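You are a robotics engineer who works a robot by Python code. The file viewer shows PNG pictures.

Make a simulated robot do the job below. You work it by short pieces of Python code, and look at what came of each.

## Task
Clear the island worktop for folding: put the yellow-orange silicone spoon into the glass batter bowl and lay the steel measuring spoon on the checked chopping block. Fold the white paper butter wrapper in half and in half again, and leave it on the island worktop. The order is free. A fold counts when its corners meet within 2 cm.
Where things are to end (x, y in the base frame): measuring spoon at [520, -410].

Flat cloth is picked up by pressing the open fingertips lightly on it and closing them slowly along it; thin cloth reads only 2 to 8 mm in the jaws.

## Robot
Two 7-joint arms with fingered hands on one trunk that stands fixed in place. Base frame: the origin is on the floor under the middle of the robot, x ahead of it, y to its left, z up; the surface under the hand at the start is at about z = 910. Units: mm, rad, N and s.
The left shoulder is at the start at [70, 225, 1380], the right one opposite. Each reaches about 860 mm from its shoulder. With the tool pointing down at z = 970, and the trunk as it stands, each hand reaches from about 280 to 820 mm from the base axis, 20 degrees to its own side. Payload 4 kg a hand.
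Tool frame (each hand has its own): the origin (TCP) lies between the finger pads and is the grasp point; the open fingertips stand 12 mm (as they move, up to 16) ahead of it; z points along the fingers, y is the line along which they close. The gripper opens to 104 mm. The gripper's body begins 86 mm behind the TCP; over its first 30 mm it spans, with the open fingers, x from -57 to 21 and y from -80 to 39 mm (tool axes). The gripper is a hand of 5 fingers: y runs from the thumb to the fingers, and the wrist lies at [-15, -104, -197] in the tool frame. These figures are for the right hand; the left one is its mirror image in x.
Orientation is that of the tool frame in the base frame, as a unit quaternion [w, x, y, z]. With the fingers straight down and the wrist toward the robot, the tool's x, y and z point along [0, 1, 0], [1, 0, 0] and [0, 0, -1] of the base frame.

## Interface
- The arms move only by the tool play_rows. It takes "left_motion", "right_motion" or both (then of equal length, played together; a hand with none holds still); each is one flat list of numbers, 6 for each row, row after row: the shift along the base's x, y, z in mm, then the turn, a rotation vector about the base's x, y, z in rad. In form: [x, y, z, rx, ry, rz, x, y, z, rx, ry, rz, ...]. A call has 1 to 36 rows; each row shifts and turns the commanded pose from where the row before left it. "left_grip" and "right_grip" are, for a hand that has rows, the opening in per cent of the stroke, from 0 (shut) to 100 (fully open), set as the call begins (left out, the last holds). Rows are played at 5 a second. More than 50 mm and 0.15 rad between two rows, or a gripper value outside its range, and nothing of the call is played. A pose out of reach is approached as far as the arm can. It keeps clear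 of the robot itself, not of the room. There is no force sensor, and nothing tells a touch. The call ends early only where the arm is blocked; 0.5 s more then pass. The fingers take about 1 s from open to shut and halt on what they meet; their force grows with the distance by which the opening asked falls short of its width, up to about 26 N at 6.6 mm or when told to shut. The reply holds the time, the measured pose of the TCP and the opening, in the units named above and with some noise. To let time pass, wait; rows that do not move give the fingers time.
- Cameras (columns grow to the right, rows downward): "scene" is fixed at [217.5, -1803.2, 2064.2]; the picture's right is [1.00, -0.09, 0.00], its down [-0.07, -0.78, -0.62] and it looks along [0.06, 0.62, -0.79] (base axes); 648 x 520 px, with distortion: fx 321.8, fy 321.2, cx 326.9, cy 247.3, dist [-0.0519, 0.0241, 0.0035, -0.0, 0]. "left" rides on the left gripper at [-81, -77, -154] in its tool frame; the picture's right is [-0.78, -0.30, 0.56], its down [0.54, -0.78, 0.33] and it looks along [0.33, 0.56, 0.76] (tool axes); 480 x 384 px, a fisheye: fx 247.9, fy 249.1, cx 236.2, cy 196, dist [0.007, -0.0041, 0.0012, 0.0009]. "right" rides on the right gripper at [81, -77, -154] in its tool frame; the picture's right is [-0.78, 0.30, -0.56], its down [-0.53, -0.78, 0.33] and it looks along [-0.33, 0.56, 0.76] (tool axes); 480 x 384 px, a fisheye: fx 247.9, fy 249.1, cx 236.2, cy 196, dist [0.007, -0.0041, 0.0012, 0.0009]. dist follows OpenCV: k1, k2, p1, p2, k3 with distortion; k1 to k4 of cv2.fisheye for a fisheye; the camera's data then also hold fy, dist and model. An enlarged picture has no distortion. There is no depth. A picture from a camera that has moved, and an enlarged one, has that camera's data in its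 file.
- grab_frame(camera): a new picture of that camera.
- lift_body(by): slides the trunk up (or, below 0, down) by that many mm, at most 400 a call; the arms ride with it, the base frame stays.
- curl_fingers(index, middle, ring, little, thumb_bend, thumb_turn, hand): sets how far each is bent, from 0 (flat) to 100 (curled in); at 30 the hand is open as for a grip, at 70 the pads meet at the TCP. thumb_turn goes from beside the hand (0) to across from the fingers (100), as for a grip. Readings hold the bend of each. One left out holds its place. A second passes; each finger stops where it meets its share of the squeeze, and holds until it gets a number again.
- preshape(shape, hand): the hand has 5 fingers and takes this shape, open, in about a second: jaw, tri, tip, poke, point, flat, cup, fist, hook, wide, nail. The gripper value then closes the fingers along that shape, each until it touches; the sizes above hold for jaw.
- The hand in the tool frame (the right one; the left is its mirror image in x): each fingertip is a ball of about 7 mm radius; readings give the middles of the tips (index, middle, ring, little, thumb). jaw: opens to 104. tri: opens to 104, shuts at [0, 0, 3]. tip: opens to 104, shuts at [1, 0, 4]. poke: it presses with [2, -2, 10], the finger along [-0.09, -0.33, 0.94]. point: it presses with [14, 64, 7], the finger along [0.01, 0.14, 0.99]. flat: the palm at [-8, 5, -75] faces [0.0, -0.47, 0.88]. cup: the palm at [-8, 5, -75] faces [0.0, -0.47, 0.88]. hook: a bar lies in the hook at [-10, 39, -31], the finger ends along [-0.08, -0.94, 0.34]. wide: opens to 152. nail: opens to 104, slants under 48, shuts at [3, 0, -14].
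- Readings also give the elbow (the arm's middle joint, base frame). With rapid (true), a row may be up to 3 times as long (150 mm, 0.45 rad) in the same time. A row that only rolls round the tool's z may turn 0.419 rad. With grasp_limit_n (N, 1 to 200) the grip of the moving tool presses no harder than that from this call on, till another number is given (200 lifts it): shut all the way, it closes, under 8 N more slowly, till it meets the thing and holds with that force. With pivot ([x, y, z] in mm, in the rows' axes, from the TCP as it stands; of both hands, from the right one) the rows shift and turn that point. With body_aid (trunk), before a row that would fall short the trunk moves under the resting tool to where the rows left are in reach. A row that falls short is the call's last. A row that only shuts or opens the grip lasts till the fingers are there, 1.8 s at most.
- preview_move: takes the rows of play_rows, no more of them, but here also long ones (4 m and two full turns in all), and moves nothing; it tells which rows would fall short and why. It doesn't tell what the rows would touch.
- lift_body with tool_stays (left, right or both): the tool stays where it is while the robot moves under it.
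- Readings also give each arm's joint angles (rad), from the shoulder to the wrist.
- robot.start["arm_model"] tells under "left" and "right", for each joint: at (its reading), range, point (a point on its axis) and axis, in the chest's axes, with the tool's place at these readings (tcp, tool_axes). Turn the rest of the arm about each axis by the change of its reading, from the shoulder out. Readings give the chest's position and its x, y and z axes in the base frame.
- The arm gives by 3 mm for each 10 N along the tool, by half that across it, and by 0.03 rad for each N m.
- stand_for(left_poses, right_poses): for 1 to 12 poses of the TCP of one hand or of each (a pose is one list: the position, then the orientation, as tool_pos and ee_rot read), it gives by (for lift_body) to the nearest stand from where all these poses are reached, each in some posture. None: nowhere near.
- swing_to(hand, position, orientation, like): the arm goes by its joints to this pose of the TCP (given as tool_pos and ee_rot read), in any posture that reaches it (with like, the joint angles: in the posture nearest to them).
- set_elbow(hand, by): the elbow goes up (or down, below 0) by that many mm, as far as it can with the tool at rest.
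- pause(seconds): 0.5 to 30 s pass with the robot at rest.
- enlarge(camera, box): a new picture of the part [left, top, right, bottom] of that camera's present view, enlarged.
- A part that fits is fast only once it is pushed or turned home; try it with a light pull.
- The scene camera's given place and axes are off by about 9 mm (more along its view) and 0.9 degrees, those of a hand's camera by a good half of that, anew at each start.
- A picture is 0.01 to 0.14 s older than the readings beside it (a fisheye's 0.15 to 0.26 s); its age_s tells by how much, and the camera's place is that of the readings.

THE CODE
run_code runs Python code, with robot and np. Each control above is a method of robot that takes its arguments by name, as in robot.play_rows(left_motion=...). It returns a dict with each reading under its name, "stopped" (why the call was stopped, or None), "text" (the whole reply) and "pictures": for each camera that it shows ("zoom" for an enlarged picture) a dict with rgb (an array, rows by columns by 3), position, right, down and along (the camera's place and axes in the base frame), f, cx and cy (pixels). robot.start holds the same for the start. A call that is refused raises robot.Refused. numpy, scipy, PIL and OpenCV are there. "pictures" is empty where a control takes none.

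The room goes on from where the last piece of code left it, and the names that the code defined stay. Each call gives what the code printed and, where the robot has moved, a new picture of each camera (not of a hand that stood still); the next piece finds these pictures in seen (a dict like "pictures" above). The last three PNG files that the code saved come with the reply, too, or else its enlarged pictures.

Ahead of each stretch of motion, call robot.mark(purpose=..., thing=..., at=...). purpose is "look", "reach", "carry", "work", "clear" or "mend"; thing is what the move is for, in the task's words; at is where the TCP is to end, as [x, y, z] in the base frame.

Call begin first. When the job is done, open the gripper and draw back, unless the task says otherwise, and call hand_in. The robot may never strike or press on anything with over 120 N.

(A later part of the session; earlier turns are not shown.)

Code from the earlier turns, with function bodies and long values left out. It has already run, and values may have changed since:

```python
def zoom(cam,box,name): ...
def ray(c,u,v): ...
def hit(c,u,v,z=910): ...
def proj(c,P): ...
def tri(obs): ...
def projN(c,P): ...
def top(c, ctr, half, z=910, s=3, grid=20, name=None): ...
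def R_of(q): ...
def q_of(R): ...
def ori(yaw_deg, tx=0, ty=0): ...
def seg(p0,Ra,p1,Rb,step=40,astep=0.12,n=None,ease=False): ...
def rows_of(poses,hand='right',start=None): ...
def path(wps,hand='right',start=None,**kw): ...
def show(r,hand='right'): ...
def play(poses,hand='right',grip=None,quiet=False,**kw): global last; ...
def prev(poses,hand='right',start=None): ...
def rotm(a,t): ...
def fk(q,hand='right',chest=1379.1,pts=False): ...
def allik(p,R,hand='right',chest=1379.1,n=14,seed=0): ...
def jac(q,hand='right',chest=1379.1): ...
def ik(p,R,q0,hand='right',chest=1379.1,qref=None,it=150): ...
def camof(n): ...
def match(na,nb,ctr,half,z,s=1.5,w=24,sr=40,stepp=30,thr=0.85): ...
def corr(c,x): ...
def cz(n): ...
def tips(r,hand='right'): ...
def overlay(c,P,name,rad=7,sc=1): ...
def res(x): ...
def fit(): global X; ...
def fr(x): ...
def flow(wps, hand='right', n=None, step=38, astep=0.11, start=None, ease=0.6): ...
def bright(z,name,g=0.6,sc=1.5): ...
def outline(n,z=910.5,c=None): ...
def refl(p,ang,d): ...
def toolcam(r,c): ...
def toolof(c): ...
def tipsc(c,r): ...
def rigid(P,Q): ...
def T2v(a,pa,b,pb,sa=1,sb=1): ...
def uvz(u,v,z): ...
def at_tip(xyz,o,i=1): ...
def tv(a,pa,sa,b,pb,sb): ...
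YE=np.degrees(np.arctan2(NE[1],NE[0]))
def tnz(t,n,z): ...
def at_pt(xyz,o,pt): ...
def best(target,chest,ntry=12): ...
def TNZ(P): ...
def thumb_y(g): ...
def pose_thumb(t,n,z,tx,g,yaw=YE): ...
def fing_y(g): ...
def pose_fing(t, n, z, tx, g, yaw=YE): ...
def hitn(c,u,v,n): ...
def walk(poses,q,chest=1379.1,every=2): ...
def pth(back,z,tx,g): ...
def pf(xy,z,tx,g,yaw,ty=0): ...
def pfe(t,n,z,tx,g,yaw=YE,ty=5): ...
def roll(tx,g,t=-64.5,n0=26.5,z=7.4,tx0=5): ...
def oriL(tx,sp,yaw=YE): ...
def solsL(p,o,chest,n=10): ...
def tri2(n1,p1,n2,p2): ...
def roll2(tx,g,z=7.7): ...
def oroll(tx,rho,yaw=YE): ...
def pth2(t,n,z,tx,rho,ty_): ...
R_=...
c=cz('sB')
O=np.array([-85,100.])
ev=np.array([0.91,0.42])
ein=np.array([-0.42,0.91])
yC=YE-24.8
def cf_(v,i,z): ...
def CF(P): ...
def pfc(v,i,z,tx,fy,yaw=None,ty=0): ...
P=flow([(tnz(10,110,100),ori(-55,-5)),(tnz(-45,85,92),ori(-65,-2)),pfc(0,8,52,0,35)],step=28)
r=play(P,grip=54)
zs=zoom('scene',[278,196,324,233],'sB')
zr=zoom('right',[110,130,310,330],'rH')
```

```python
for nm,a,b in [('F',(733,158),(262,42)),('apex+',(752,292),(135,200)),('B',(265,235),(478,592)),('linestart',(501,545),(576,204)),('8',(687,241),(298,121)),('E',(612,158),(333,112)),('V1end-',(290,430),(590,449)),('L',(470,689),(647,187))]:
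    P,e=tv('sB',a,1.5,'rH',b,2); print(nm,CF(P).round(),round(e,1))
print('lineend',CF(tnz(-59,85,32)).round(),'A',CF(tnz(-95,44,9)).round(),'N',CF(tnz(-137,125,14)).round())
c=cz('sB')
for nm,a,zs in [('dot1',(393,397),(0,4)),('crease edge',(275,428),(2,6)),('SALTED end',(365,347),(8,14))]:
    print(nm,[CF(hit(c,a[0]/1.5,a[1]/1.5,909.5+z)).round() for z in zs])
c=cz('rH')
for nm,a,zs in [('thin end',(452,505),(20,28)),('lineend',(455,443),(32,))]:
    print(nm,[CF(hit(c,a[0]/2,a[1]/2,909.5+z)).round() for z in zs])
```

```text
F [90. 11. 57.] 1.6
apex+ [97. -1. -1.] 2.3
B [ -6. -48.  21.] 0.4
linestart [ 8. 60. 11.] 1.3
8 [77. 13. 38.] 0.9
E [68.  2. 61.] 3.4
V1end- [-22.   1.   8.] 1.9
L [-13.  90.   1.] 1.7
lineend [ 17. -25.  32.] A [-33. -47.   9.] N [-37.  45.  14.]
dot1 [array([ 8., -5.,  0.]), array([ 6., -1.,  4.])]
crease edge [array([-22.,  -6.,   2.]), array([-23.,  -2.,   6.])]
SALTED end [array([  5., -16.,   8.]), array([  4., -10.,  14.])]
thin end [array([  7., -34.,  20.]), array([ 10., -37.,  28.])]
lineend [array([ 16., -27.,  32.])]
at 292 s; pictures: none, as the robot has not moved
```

```python
robot.mark(purpose='work',thing='butter wrapper',at=pfc(-2,6,7.6,2,12)[0].round().tolist())
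r=robot.curl_fingers(index=66,middle=66,thumb_bend=31,hand='right'); last=r
r=play([pfc(-1,-4,45,1,12),pfc(-2,5,32,2,12),pfc(-2,6,18,2,12),pfc(-2,6,10,2,12),pfc(-2,6,7.6,2,12)])
print([CF(p).round(1) for p in tips(r)])
zs=zoom('scene',[278,196,324,233],'sB'); bright(zs,'sB',0.8,1.5)
zr=zoom('right',[110,130,310,330],'rH'); bright(zr,'rH',0.7,2)
```

```text
t 294.8 stopped None pos [ 156.1 -666.7  921.9] err [-0.1   1.11  0.38] rot err(deg) [-0.47 -0.09  0.32] w 55.0
 bend [66.0, 67.0, 95.0, 96.0, 33.0, 100.0] joints [0.829, 0.283, 2.094, 1.752, -0.26, -1.203, -1.176] elbow [297.4, -332.8, 1160.6] chest [0.0, -0.1, 1379.6]
 tips [[166.1, -675.5, 917.1], [149.8, -680.8, 918.2], [130.8, -669.9, 977.7], [119.2, -672.4, 984.8], [132.7, -614.9, 921.0]]
[array([4.6, 4.7, 7.6]), array([-12.5,   4.2,   8.7]), array([-26.6, -12.6,  68.2]), array([-38.5, -14.2,  75.3]), array([ -6. , -63.8,  11.5])]
sB (520, 648, 3) 4475.1 685.5 718.4
rH (480, 480, 3) 496.6 310.5 149.6
at 295 s; pictures: scene, right, sB.png, rH.png
```

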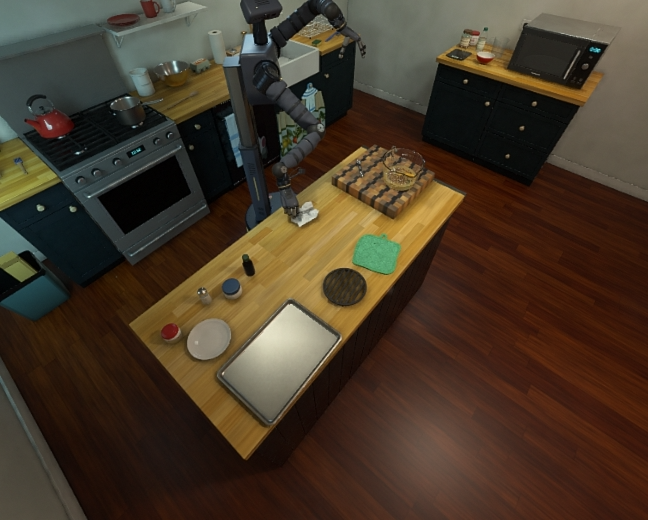

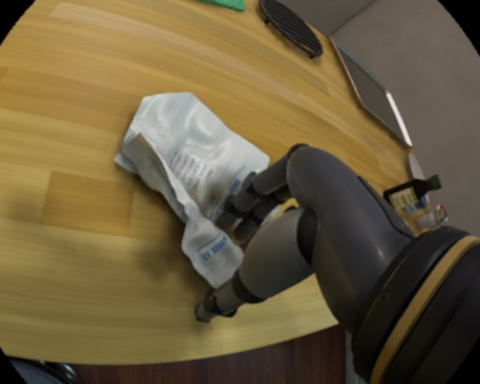

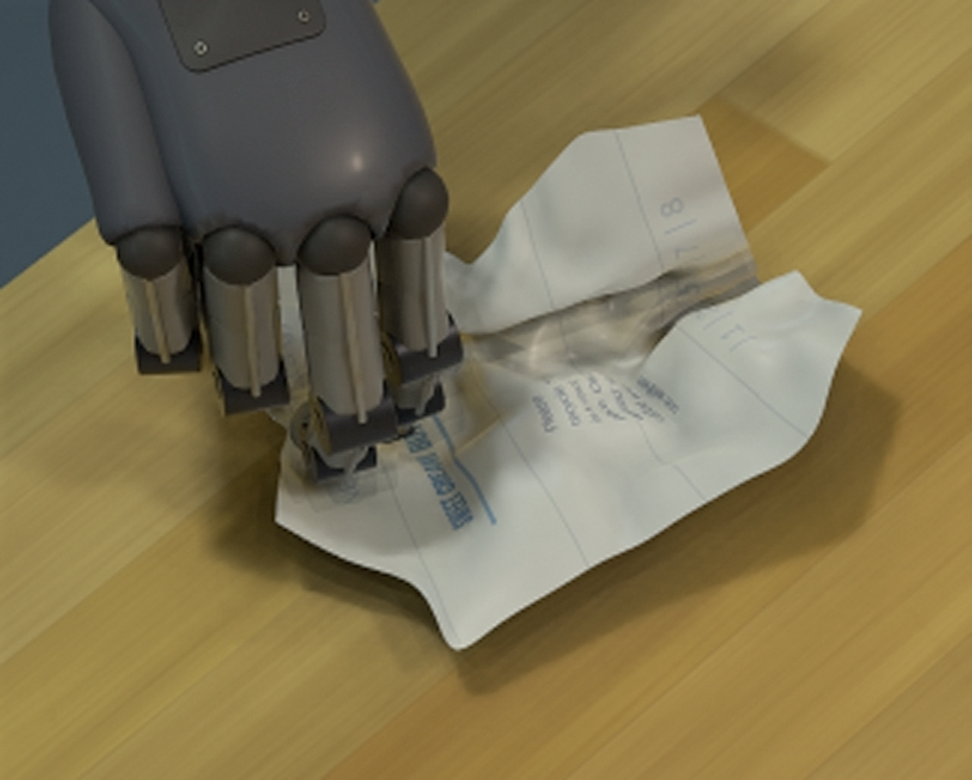

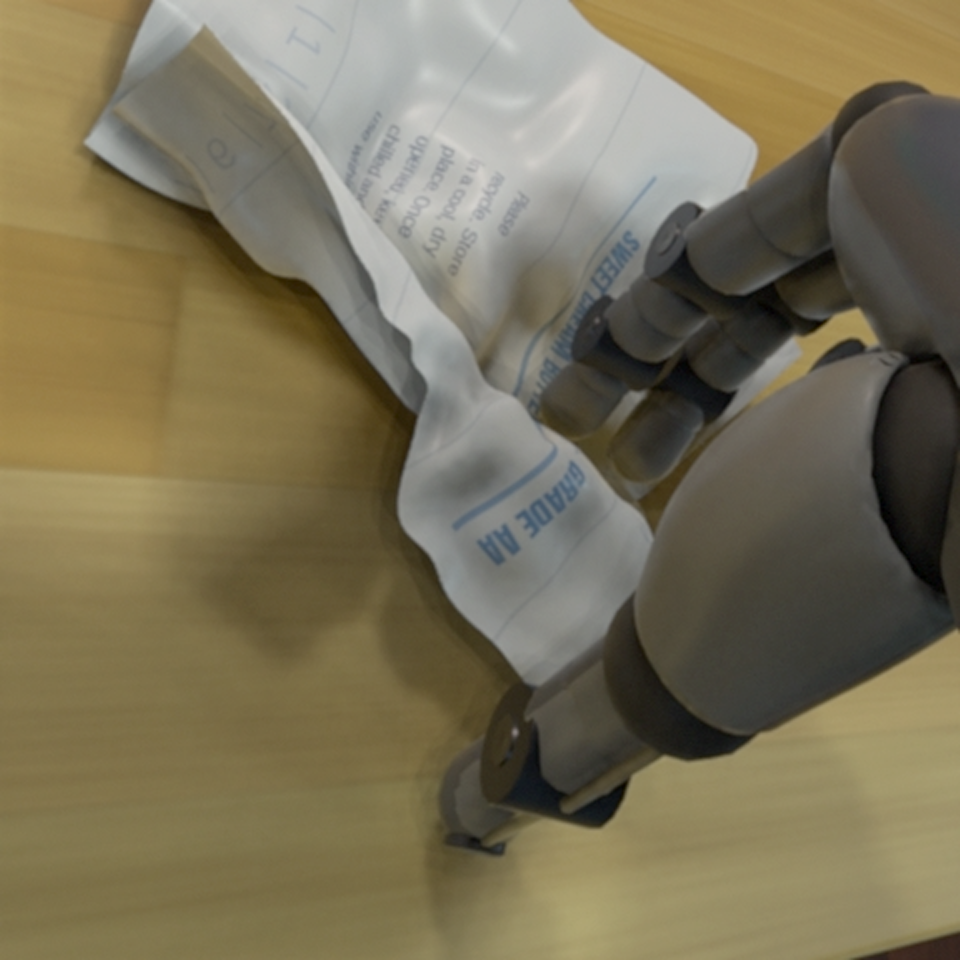

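```python
c=cz('rH')
for nm,a,zs in [('thin end',(495,641),(10,20,30)),('lineend',(455,527),(15,25,35)),('B',(525,682),(10,20,30)),('knee',(556,450),(15,25))]:
    print(nm,[CF(hit(c,a[0]/2,a[1]/2,909.5+z)).round() for z in zs])
for nm,a,b in [('F',(700,116),(205,26)),('linestart',(495,522),(655,179)),('L',(458,650),(757,145)),('N',(276,520),(802,355))]:
    P,e=tv('sB',a,1.5,'rH',b,2); print(nm,CF(P).round(),round(e,1))
c=cz('sB'); print([ (proj(c,cf_(v,i,z))*1.5).round() for v,i,z in [(-33,-47,9),(-6,-48,21)]])
```

```text
thin end [array([  2., -41.,  10.]), array([  7., -43.,  20.]), array([ 11., -46.,  30.])]
lineend [array([ 19., -28.,  15.]), array([ 23., -32.,  25.]), array([ 26., -35.,  35.])]
B [array([ -6., -45.,  10.]), array([ -1., -47.,  20.]), array([  4., -49.,  30.])]
knee [array([ 7., -6., 15.]), array([ 12., -11.,  25.])]
F [91. -3. 60.] 1.3
linestart [10. 59. 17.] 1.1
L [-12.  90.  15.] 0.9
N [-37.  41.  21.] 0.9
[array([167., 308.]), array([266., 235.])]
at 295 s; pictures: none, as the robot has not moved
```

```python
r=play([pfc(-1,7,14,-3,12),pfc(0,8,16.5,-6.5,12)],quiet=True)
print([CF(p).round(1) for p in tips(r)])
r=robot.curl_fingers(thumb_bend=54,hand='right'); last=r
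print([CF(p).round(1) for p in tips(r)])
zs=zoom('scene',[278,196,324,233],'sB'); bright(zs,'sB',0.8,1.5)
zr=zoom('right',[110,130,310,330],'rH'); bright(zr,'rH',0.7,2)
```

```text
[array([ 5.9,  7. , 15.6]), array([-10.3,   6. ,  14.6]), array([-24.6, -19.4,  72.4]), array([-36.4, -22. ,  79.2]), array([ -3.7, -63.7,   9.3])]
[array([ 6.2,  7.3, 15.9]), array([-10.1,   6.4,  14.9]), array([-24.4, -19. ,  72.7]), array([-36.3, -21.5,  79.5]), array([  1.4, -35. ,  11.8])]
sB (520, 648, 3) 4475.1 685.5 718.4
rH (480, 480, 3) 496.6 310.5 149.6
at 297 s; pictures: scene, right, sB.png, rH.png
```

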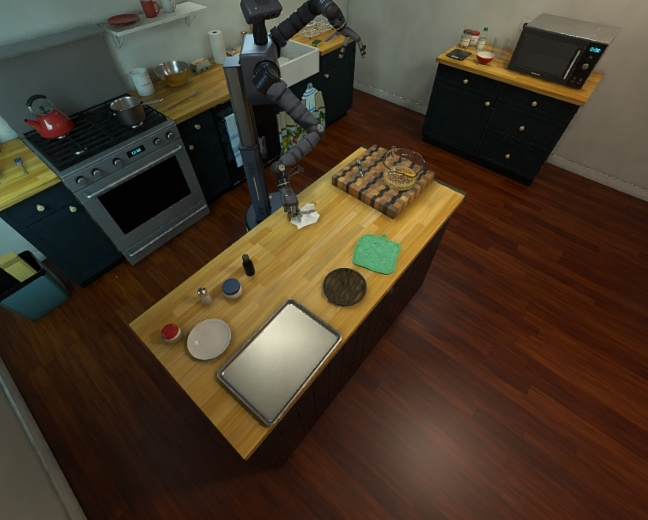

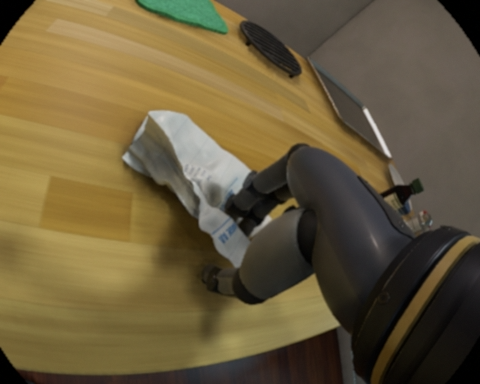

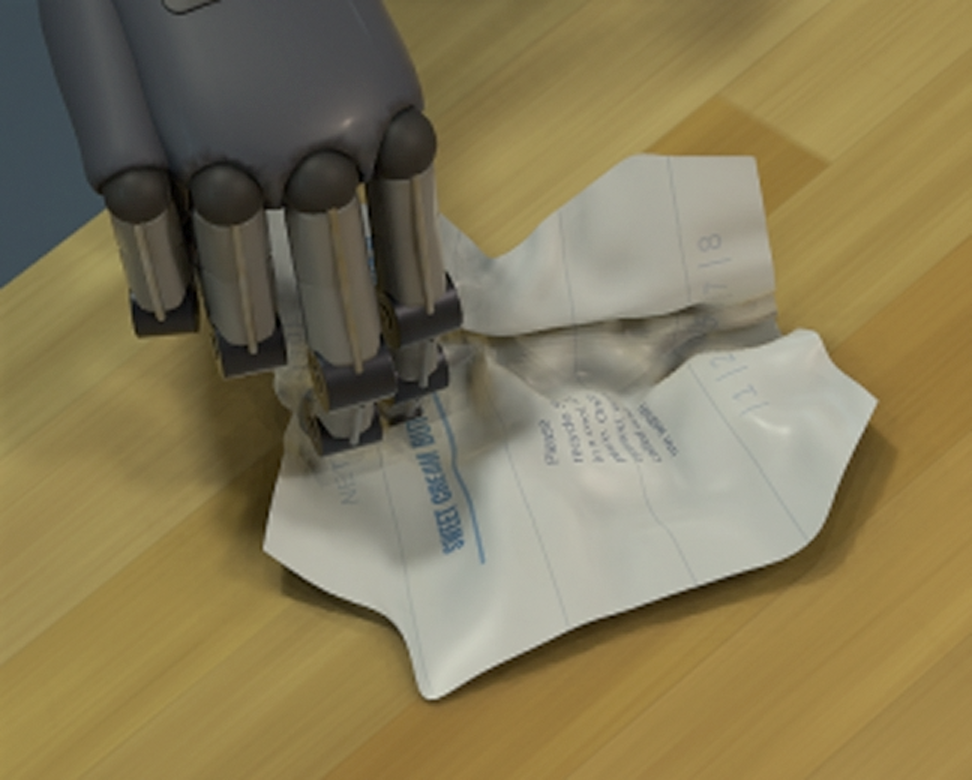

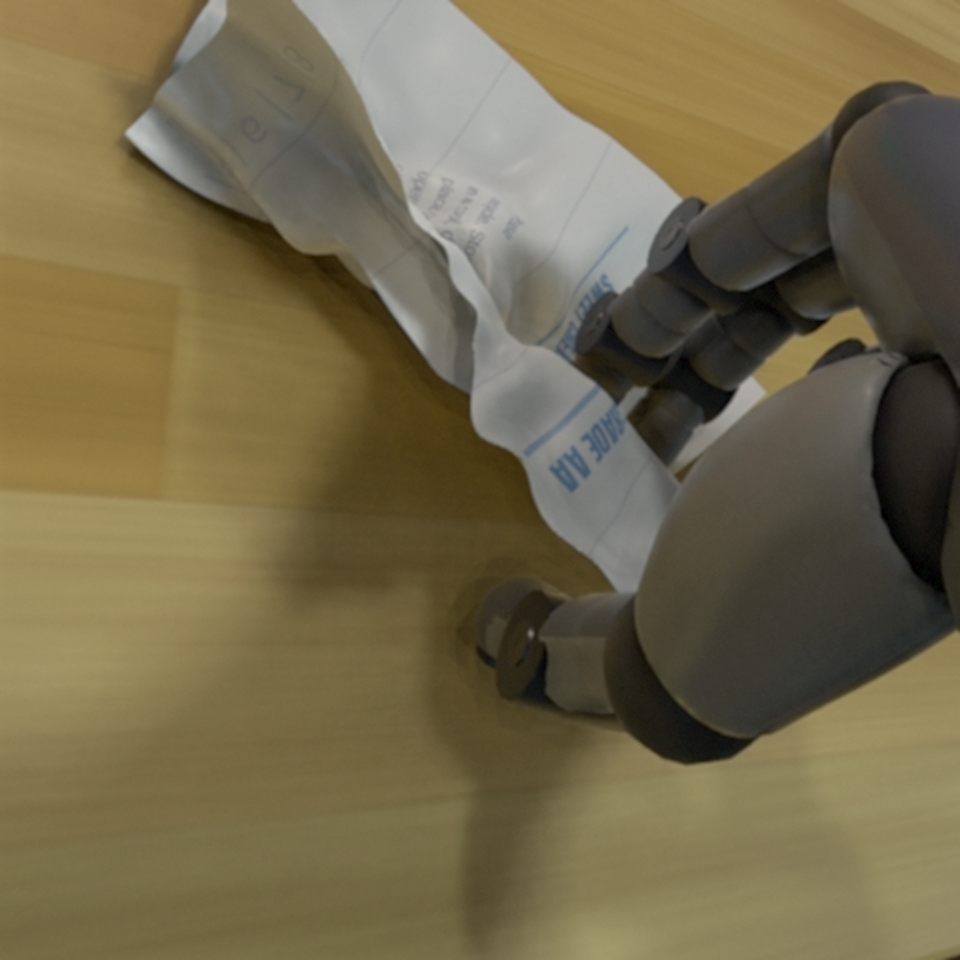

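```python
for nm,a,b in [('linestart',(484,562),(627,228)),('N',(263,548),(766,392)),('8',(710,244),(299,60)),('apex+',(779,340),(124,134))]:
    P,e=tv('sB',a,1.5,'rH',b,2); print(nm,CF(P).round(),round(e,1))
c=cz('sB'); 
for nm,a,zs in [('L',(432,699),(2,6)),('I',(878,400),(6,12)),('F',(755,156),(55,))]:
    print(nm,[CF(hit(c,a[0]/1.5,a[1]/1.5,909.5+z)).round() for z in zs])
```

```text
linestart [ 4. 63. 10.] 0.2
N [-42.  41.  15.] 0.1
8 [82. 18. 40.] 0.1
apex+ [100.  16.  -1.] 1.0
L [array([-21.,  90.,   2.]), array([-22.,  93.,   6.])]
I [array([109.,  51.,   6.]), array([107.,  56.,  12.])]
F [array([97., 10., 55.])]
at 297 s; pictures: none, as the robot has not moved
```

```python
y2=yC-6
r=play([pfc(-1,8,10,0,12,yC-4),pfc(-1,7.5,7.6,4,12,y2)],quiet=True)
r=robot.curl_fingers(thumb_bend=66,hand='right'); last=r
print([CF(p).round(1) for p in tips(r)])
Pr=[pfc(-1,7.5+5*np.radians(a-4),7.8,a,12,y2) for a in (10,17,24,30,34)]
rr=prev(Pr); r=play(Pr)
print([CF(p).round(1) for p in tips(r)])
zs=zoom('scene',[278,196,324,233],'sB'); bright(zs,'sB',0.8,1.5)
zr=zoom('right',[110,150,310,350],'rH'); bright(zr,'rH',0.7,2)
```

```text
[array([5. , 6.9, 9. ]), array([-12. ,   4.7,   7.9]), array([-24.7, -12. ,  69.1]), array([-36.3, -14.6,  76.2]), array([  3.2, -18.8,  11.6])]
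every row is in reach
right fingertips at the last pose, as now bent (base frame): [[170.0, -680.0, 917.0], [152.0, -684.0, 917.0], [143.0, -704.0, 976.0], [133.0, -709.0, 983.0], [161.0, -660.0, 932.0]]
t 300.6 stopped None pos [ 160.4 -673.2  928.2] err [-0.34  1.8   0.87] rot err(deg) [-0.02  0.01 -0.26] w 11.0
 bend [67.0, 67.0, 95.0, 96.0, 65.0, 100.0] joints [0.909, 0.579, 2.002, 1.299, -1.021, -1.368, -0.717] elbow [278.0, -423.3, 1208.3] chest [1.3, 0.1, 1379.3]
 tips [[168.4, -679.7, 917.5], [151.7, -683.0, 919.9], [142.2, -703.4, 978.4], [131.3, -708.6, 985.2], [159.3, -660.6, 933.8]]
[array([5.4, 9.5, 8. ]), array([-11.5,   6.9,  10.4]), array([-27.4,  22.9,  68.9]), array([-39.5,  24. ,  75.7]), array([  3.4, -11.6,  24.3])]
sB (520, 648, 3) 4475.1 685.5 718.4
rH (480, 480, 3) 477.1 310.9 99.6
at 302 s; pictures: scene, right, sB.png, rH.png
```

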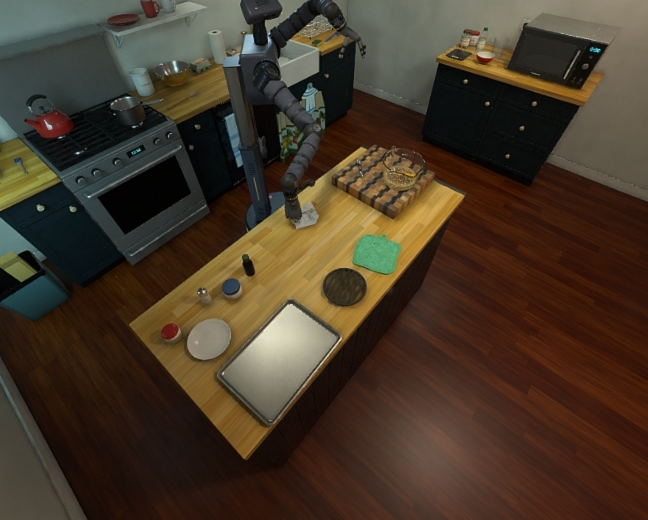

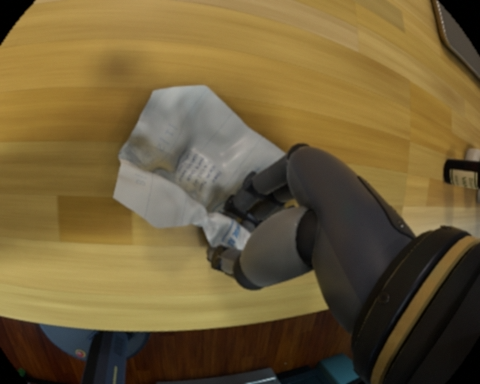

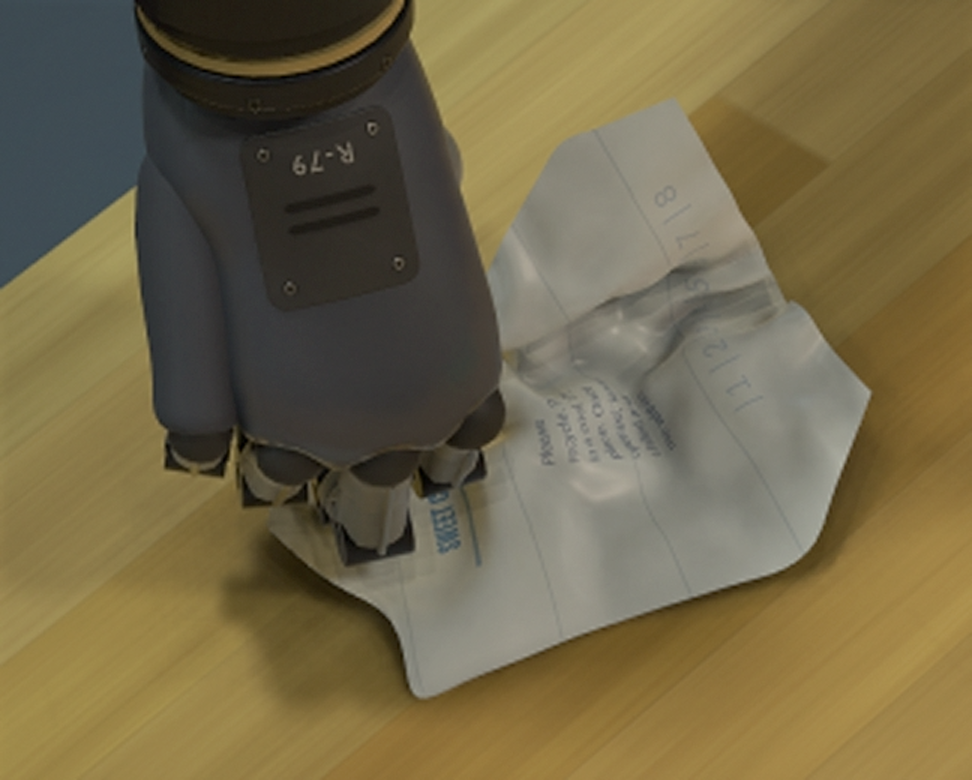

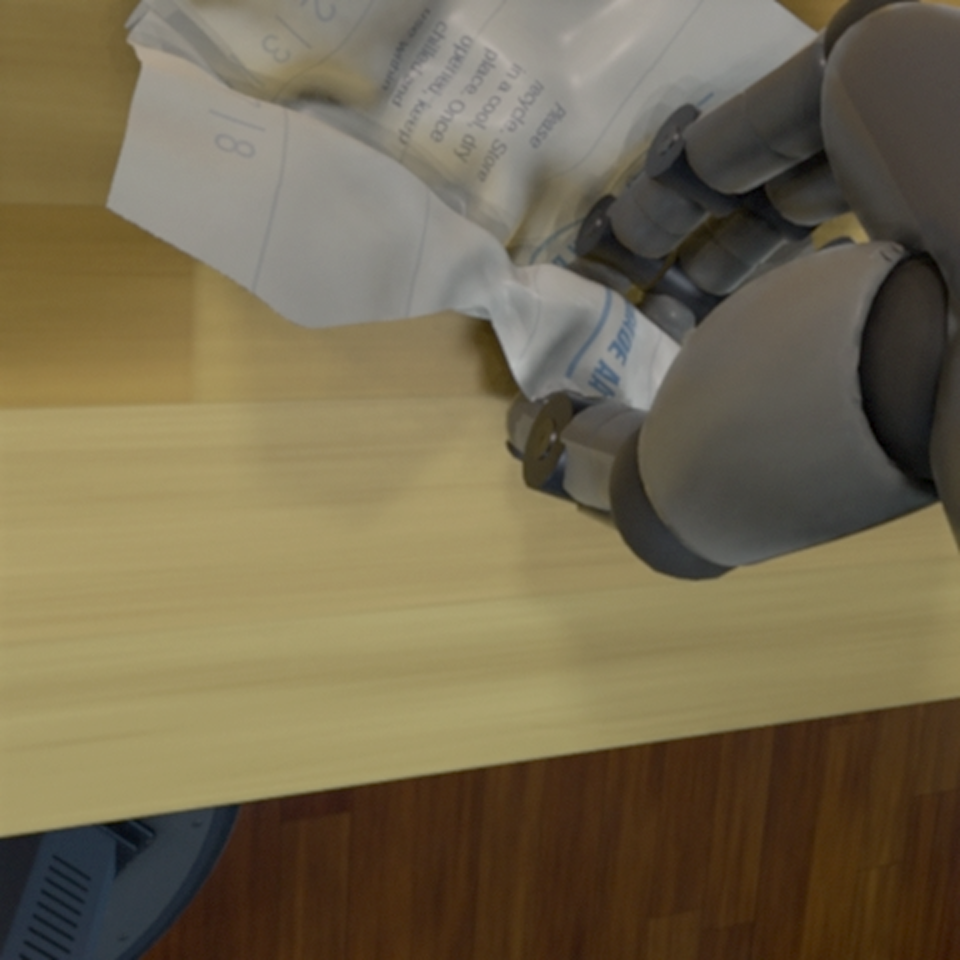

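```python
import inspect
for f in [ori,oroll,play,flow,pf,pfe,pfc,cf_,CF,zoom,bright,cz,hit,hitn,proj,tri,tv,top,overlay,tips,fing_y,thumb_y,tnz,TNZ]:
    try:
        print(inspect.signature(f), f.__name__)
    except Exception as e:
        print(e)
r=robot.grab_frame(camera='right'); 
print(r['text'][:1500])
from PIL import Image
Image.fromarray(r['pictures']['right']['rgb']).resize((960,768),Image.LANCZOS).save('r_now.png')
z=zoom('scene',[270,185,335,237],'s_now')
```

```text
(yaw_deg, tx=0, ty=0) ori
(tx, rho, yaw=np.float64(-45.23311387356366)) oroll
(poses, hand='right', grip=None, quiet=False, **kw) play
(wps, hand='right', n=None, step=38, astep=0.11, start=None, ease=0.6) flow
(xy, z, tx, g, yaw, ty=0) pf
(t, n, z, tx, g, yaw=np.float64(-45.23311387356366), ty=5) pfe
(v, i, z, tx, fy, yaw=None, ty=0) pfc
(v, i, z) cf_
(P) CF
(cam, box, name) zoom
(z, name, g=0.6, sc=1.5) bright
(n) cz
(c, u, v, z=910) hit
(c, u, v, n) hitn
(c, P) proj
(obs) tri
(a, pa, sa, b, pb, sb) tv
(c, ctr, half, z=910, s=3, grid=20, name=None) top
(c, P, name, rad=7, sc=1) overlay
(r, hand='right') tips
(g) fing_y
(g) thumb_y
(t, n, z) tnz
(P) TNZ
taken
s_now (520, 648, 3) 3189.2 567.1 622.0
at 302 s; pictures: r_now.png, s_now.png
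```

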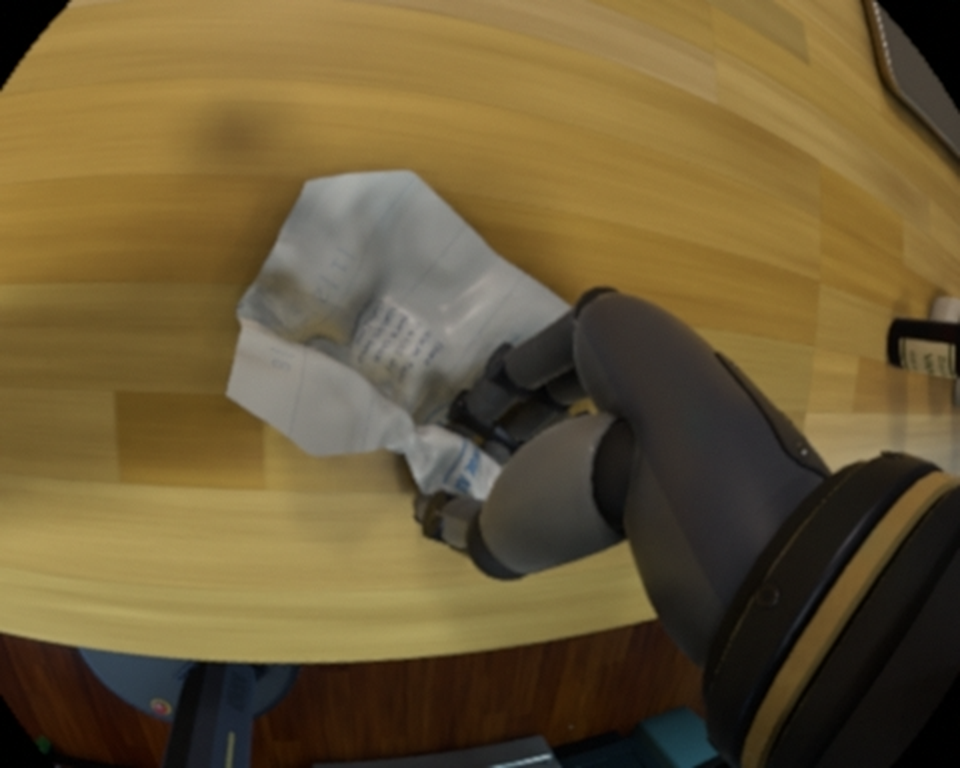

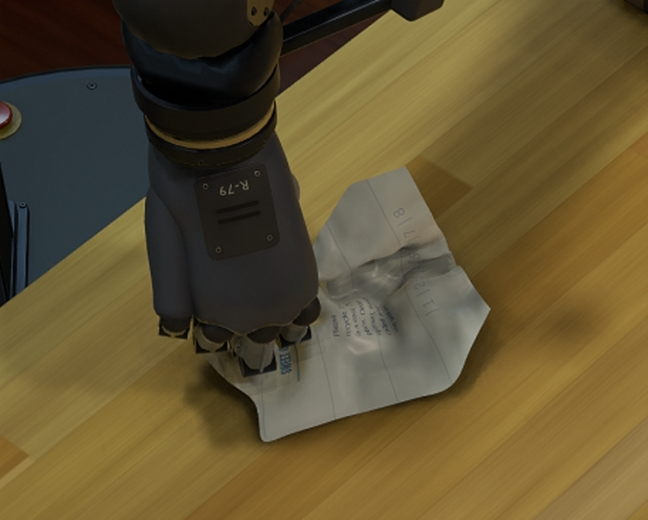

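```python
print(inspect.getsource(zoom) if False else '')
zs=zoom('scene',[278,196,324,233],'sA'); bright(zs,'sA',0.7,1.5)
zr=zoom('right',[100,70,310,280],'rA'); bright(zr,'rA',0.7,2)
print(last.keys())
print(robot.start['text'][:3000])
```

```text
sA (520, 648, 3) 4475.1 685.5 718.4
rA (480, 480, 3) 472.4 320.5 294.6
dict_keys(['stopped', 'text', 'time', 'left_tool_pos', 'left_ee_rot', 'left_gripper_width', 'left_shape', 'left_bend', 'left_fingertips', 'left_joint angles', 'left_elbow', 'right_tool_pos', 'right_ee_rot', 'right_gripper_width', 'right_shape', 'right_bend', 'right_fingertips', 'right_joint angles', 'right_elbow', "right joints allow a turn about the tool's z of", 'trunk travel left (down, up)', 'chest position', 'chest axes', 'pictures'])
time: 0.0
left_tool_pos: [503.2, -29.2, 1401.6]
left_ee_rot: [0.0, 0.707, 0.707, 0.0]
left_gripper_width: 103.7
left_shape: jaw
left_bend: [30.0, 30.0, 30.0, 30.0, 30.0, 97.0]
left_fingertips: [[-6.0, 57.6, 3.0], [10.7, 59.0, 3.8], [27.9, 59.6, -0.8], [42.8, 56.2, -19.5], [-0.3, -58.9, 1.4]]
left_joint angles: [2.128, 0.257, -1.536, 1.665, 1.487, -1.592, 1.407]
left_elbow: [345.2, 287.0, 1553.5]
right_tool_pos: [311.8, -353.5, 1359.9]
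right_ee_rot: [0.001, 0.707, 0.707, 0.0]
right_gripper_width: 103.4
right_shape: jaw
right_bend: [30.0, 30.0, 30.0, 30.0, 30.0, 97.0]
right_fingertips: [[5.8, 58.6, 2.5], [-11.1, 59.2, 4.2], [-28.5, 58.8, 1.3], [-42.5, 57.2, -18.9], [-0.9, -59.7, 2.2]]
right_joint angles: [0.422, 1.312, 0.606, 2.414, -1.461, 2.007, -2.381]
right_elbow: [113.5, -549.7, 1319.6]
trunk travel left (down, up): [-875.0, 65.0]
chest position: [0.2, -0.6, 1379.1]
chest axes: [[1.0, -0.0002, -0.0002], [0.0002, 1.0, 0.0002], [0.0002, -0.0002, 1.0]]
at 302 s; pictures: sA.png, rA.png
```

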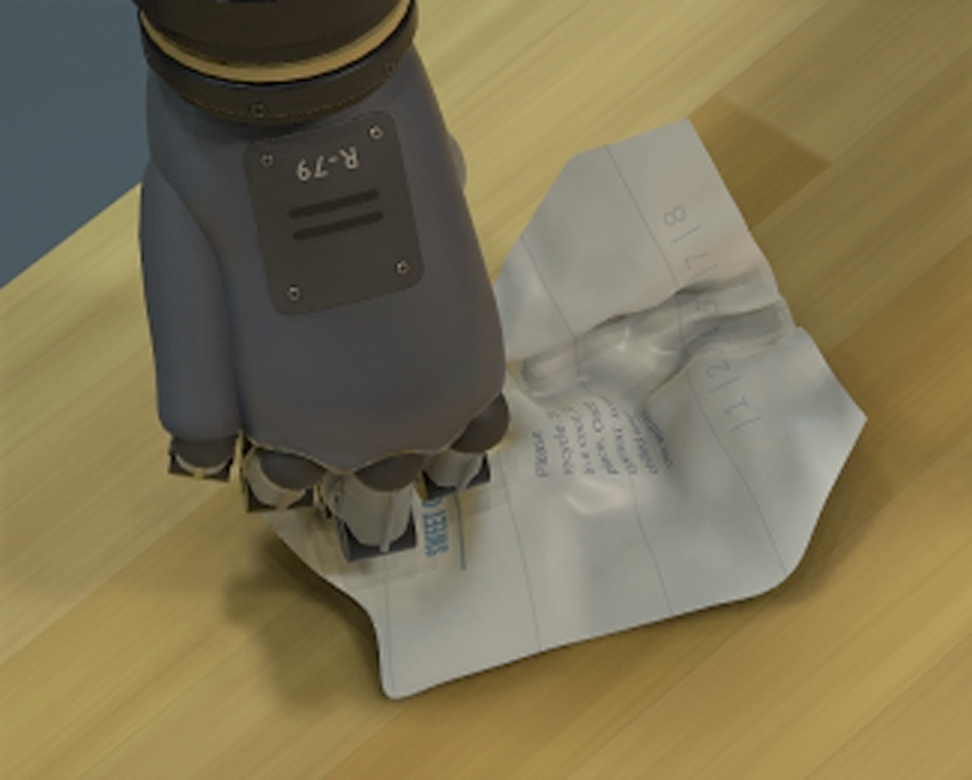

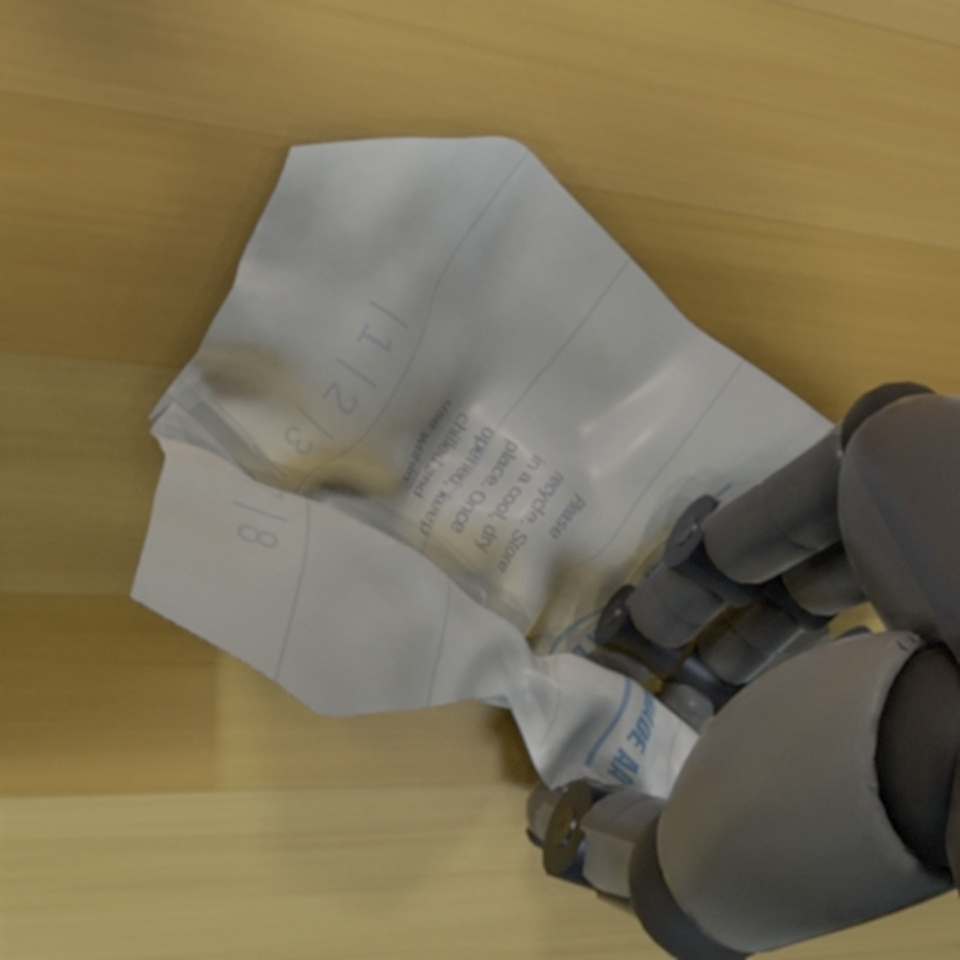

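```python
r=robot.grab_frame(camera='scene'); sc=r['pictures']['scene']
Image.fromarray(sc['rgb']).resize((1296,1040),Image.LANCZOS).save('scene_full.png')
z=zoom('scene',[260,110,460,270],'sB'); bright(z,'sB',0.8,1.5)
```

```text
sB (520, 648, 3) 1023.8 216.1 447.2
at 302 s; pictures: scene_full.png, sB.png
```

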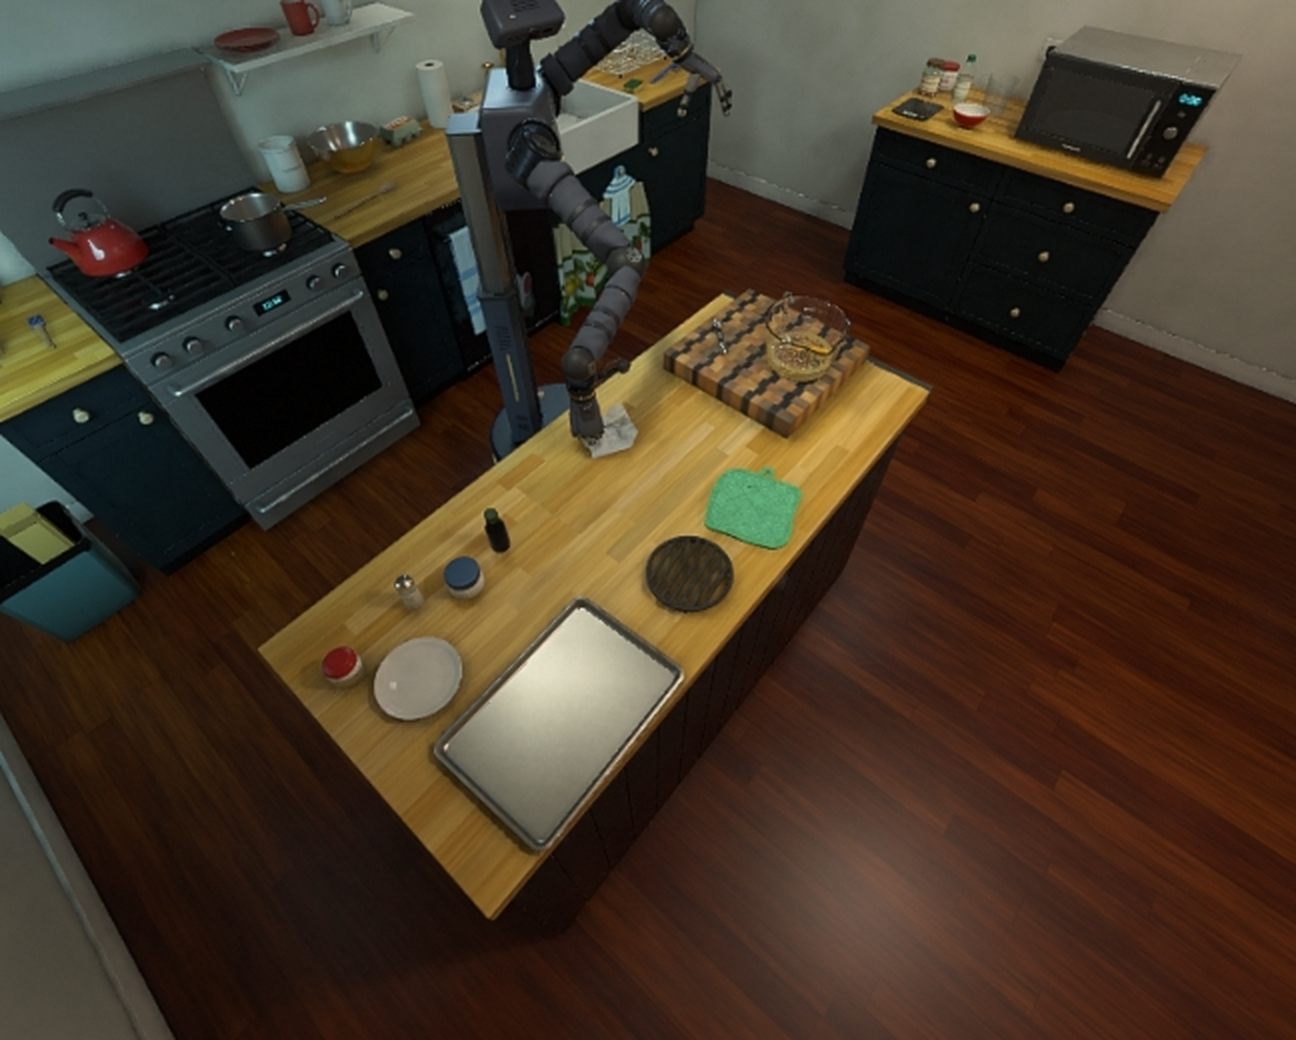

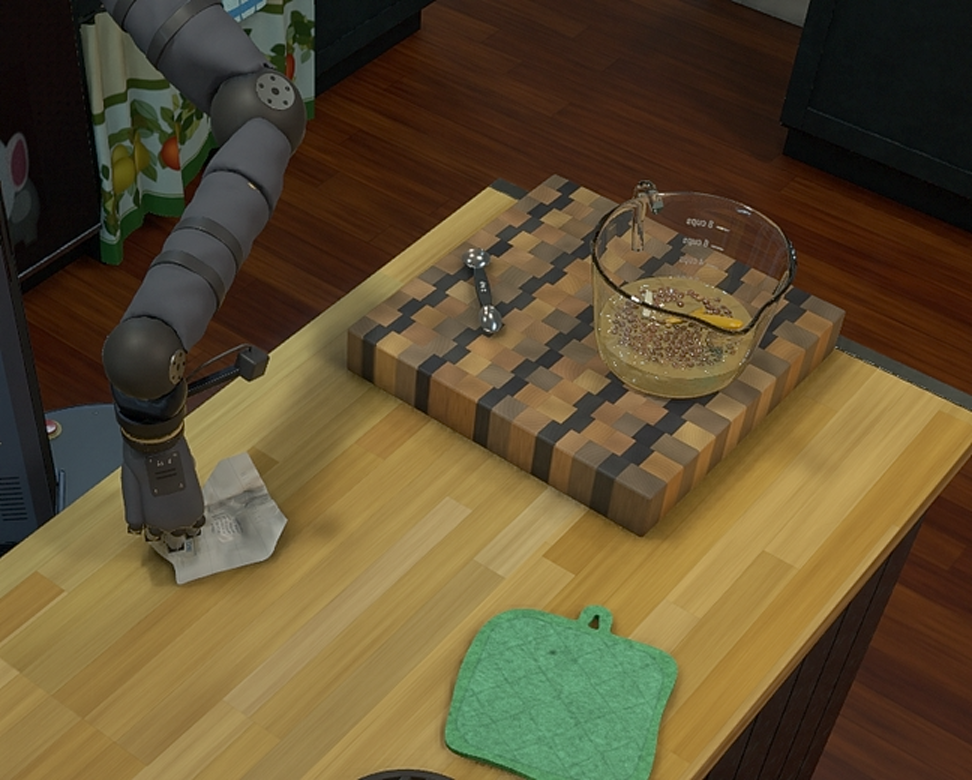

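```python
from scipy.spatial.transform import Rotation as Rot
def flatpose(tip,az,pitch,roll=0,hand='left'):
    # flat hand: finger direction d, palm normal nrm (down-ish)
    az,pitch,roll=np.radians([az,pitch,roll])
    d=np.array([np.cos(az)*np.cos(pitch),np.sin(az)*np.cos(pitch),-np.sin(pitch)])
    s=np.array([-np.sin(az),np.cos(az),0])
    nrm=np.cross(s,d); 
    if nrm[2]>0: nrm=-nrm
    nrm=Rot.from_rotvec(d*roll).apply(nrm)
    dt=np.array([0,.88,.47]); dt/=np.linalg.norm(dt); nt=np.array([0,-.47,.88]); nt/=np.linalg.norm(nt)
    R=np.column_stack([d,nrm,np.cross(d,nrm)])@np.column_stack([dt,nt,np.cross(dt,nt)]).T
    tt=np.array([8 if hand=='left' else -8,106,-19])
    return np.array(tip)-R@tt,R
def q_(R):
    x,y,z,w=Rot.from_matrix(R).as_quat(); return [w,x,y,z]
print(tnz(100,60,0))
import time
t0=time.time()
for (t,n) in [(150,60),(100,100),(50,100)]:
  for az in [-120,-100,-80]:
    for pitch in [25,45]:
        P=tnz(t,n,0); P=np.array([P[0],P[1],917.])
        p,R=flatpose(P,az,pitch)
        r=robot.stand_for(left_poses=[list(map(float,p))+q_(R)])
        print(t,n,az,pitch,np.round(p),r['text'][:150].replace('\n',' '))
print(time.time()-t0)
```

```text
[ 263.25 -513.93  909.5 ]
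150 60 -120 25 [ 344. -384.  892.] by: None
150 60 -120 45 [ 345. -382.  930.] by: None
150 60 -100 25 [ 309. -374.  892.] by: None
150 60 -100 45 [ 309. -372.  930.] by: None
150 60 -80 25 [ 273. -377.  892.] by: None
150 60 -80 45 [ 272. -375.  930.] by: None
100 100 -120 25 [ 337. -448.  892.] by: None
100 100 -120 45 [ 338. -446.  930.] by: None
100 100 -100 25 [ 302. -438.  892.] by: None
100 100 -100 45 [ 302. -436.  930.] by: None
100 100 -80 25 [ 265. -440.  892.] by: None
100 100 -80 45 [ 265. -438.  930.] by: None
50 100 -120 25 [ 301. -483.  892.] by: None
50 100 -120 45 [ 302. -481.  930.] by: None
50 100 -100 25 [ 266. -473.  892.] by: None
50 100 -100 45 [ 267. -471.  930.] by: None
50 100 -80 25 [ 230. -476.  892.] by: None
50 100 -80 45 [ 229. -474.  930.] by: None
3.420248031616211
at 302 s; pictures: scene
```

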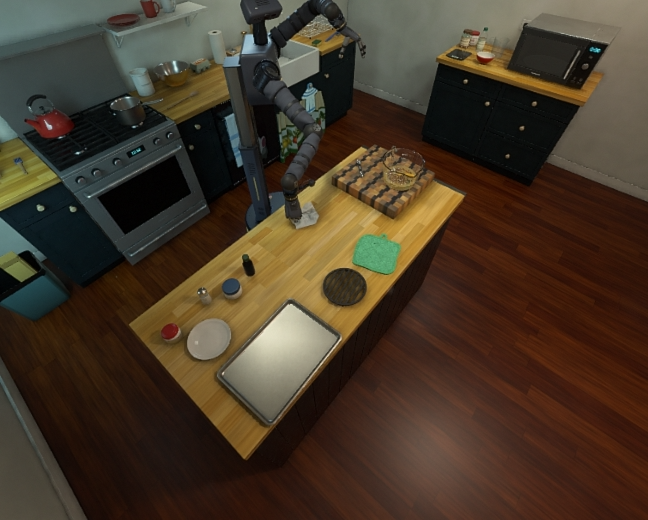

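```python
robot.mark(purpose='work',thing='white paper butter wrapper',at=[float(x) for x in pfc(-1,7.5+5*np.radians(6),7.8,10,12,y2)[0]])
r=robot.pause(seconds=12)
zr=zoom('right',[100,70,310,280],'rB')
poses=[pfc(-1,7.5+5*np.radians(t-4),7.8,t,12,y2) for t in (29,22,15,10)]
r=play(poses)
r=robot.curl_fingers(thumb_bend=42,hand='right'); last=r
print(np.round([CF(p) for p in tips(r)],1))
zs=zoom('scene',[274,194,324,234],'sA'); bright(zs,'sA',0.7,1.5)
zr=zoom('right',[110,90,340,320],'rA'); bright(zr,'rA',0.7,2)
```

```text
rB (480, 480, 3) 472.4 320.5 294.6
t 316.6 stopped None pos [ 159.9 -669.8  924.7] err [ 0.7  -0.09  1.38] rot err(deg) [-0.08  0.16 -0.12] w 10.9
 bend [67.0, 66.0, 95.0, 96.0, 65.0, 100.0] joints [0.93, 0.36, 2.075, 1.688, -0.545, -1.161, -1.028] elbow [305.3, -353.1, 1193.0] chest [1.5, 0.1, 1379.4]
 tips [[168.7, -679.8, 918.2], [151.4, -684.0, 918.6], [136.5, -678.1, 980.8], [124.9, -680.4, 988.0], [158.5, -656.0, 924.7]]
[[  5.    9.8   8.4]
 [-13.5   7.7   8.3]
 [-25.5  -3.   70.5]
 [-37.2  -4.8  77.8]
 [  3.5 -46.   19. ]]
sA (520, 648, 3) 4150.0 685.4 691.7
rA (480, 480, 3) 435.2 267.3 217.7
at 319 s; pictures: scene, right, rB.png, sA.png, rA.png
```

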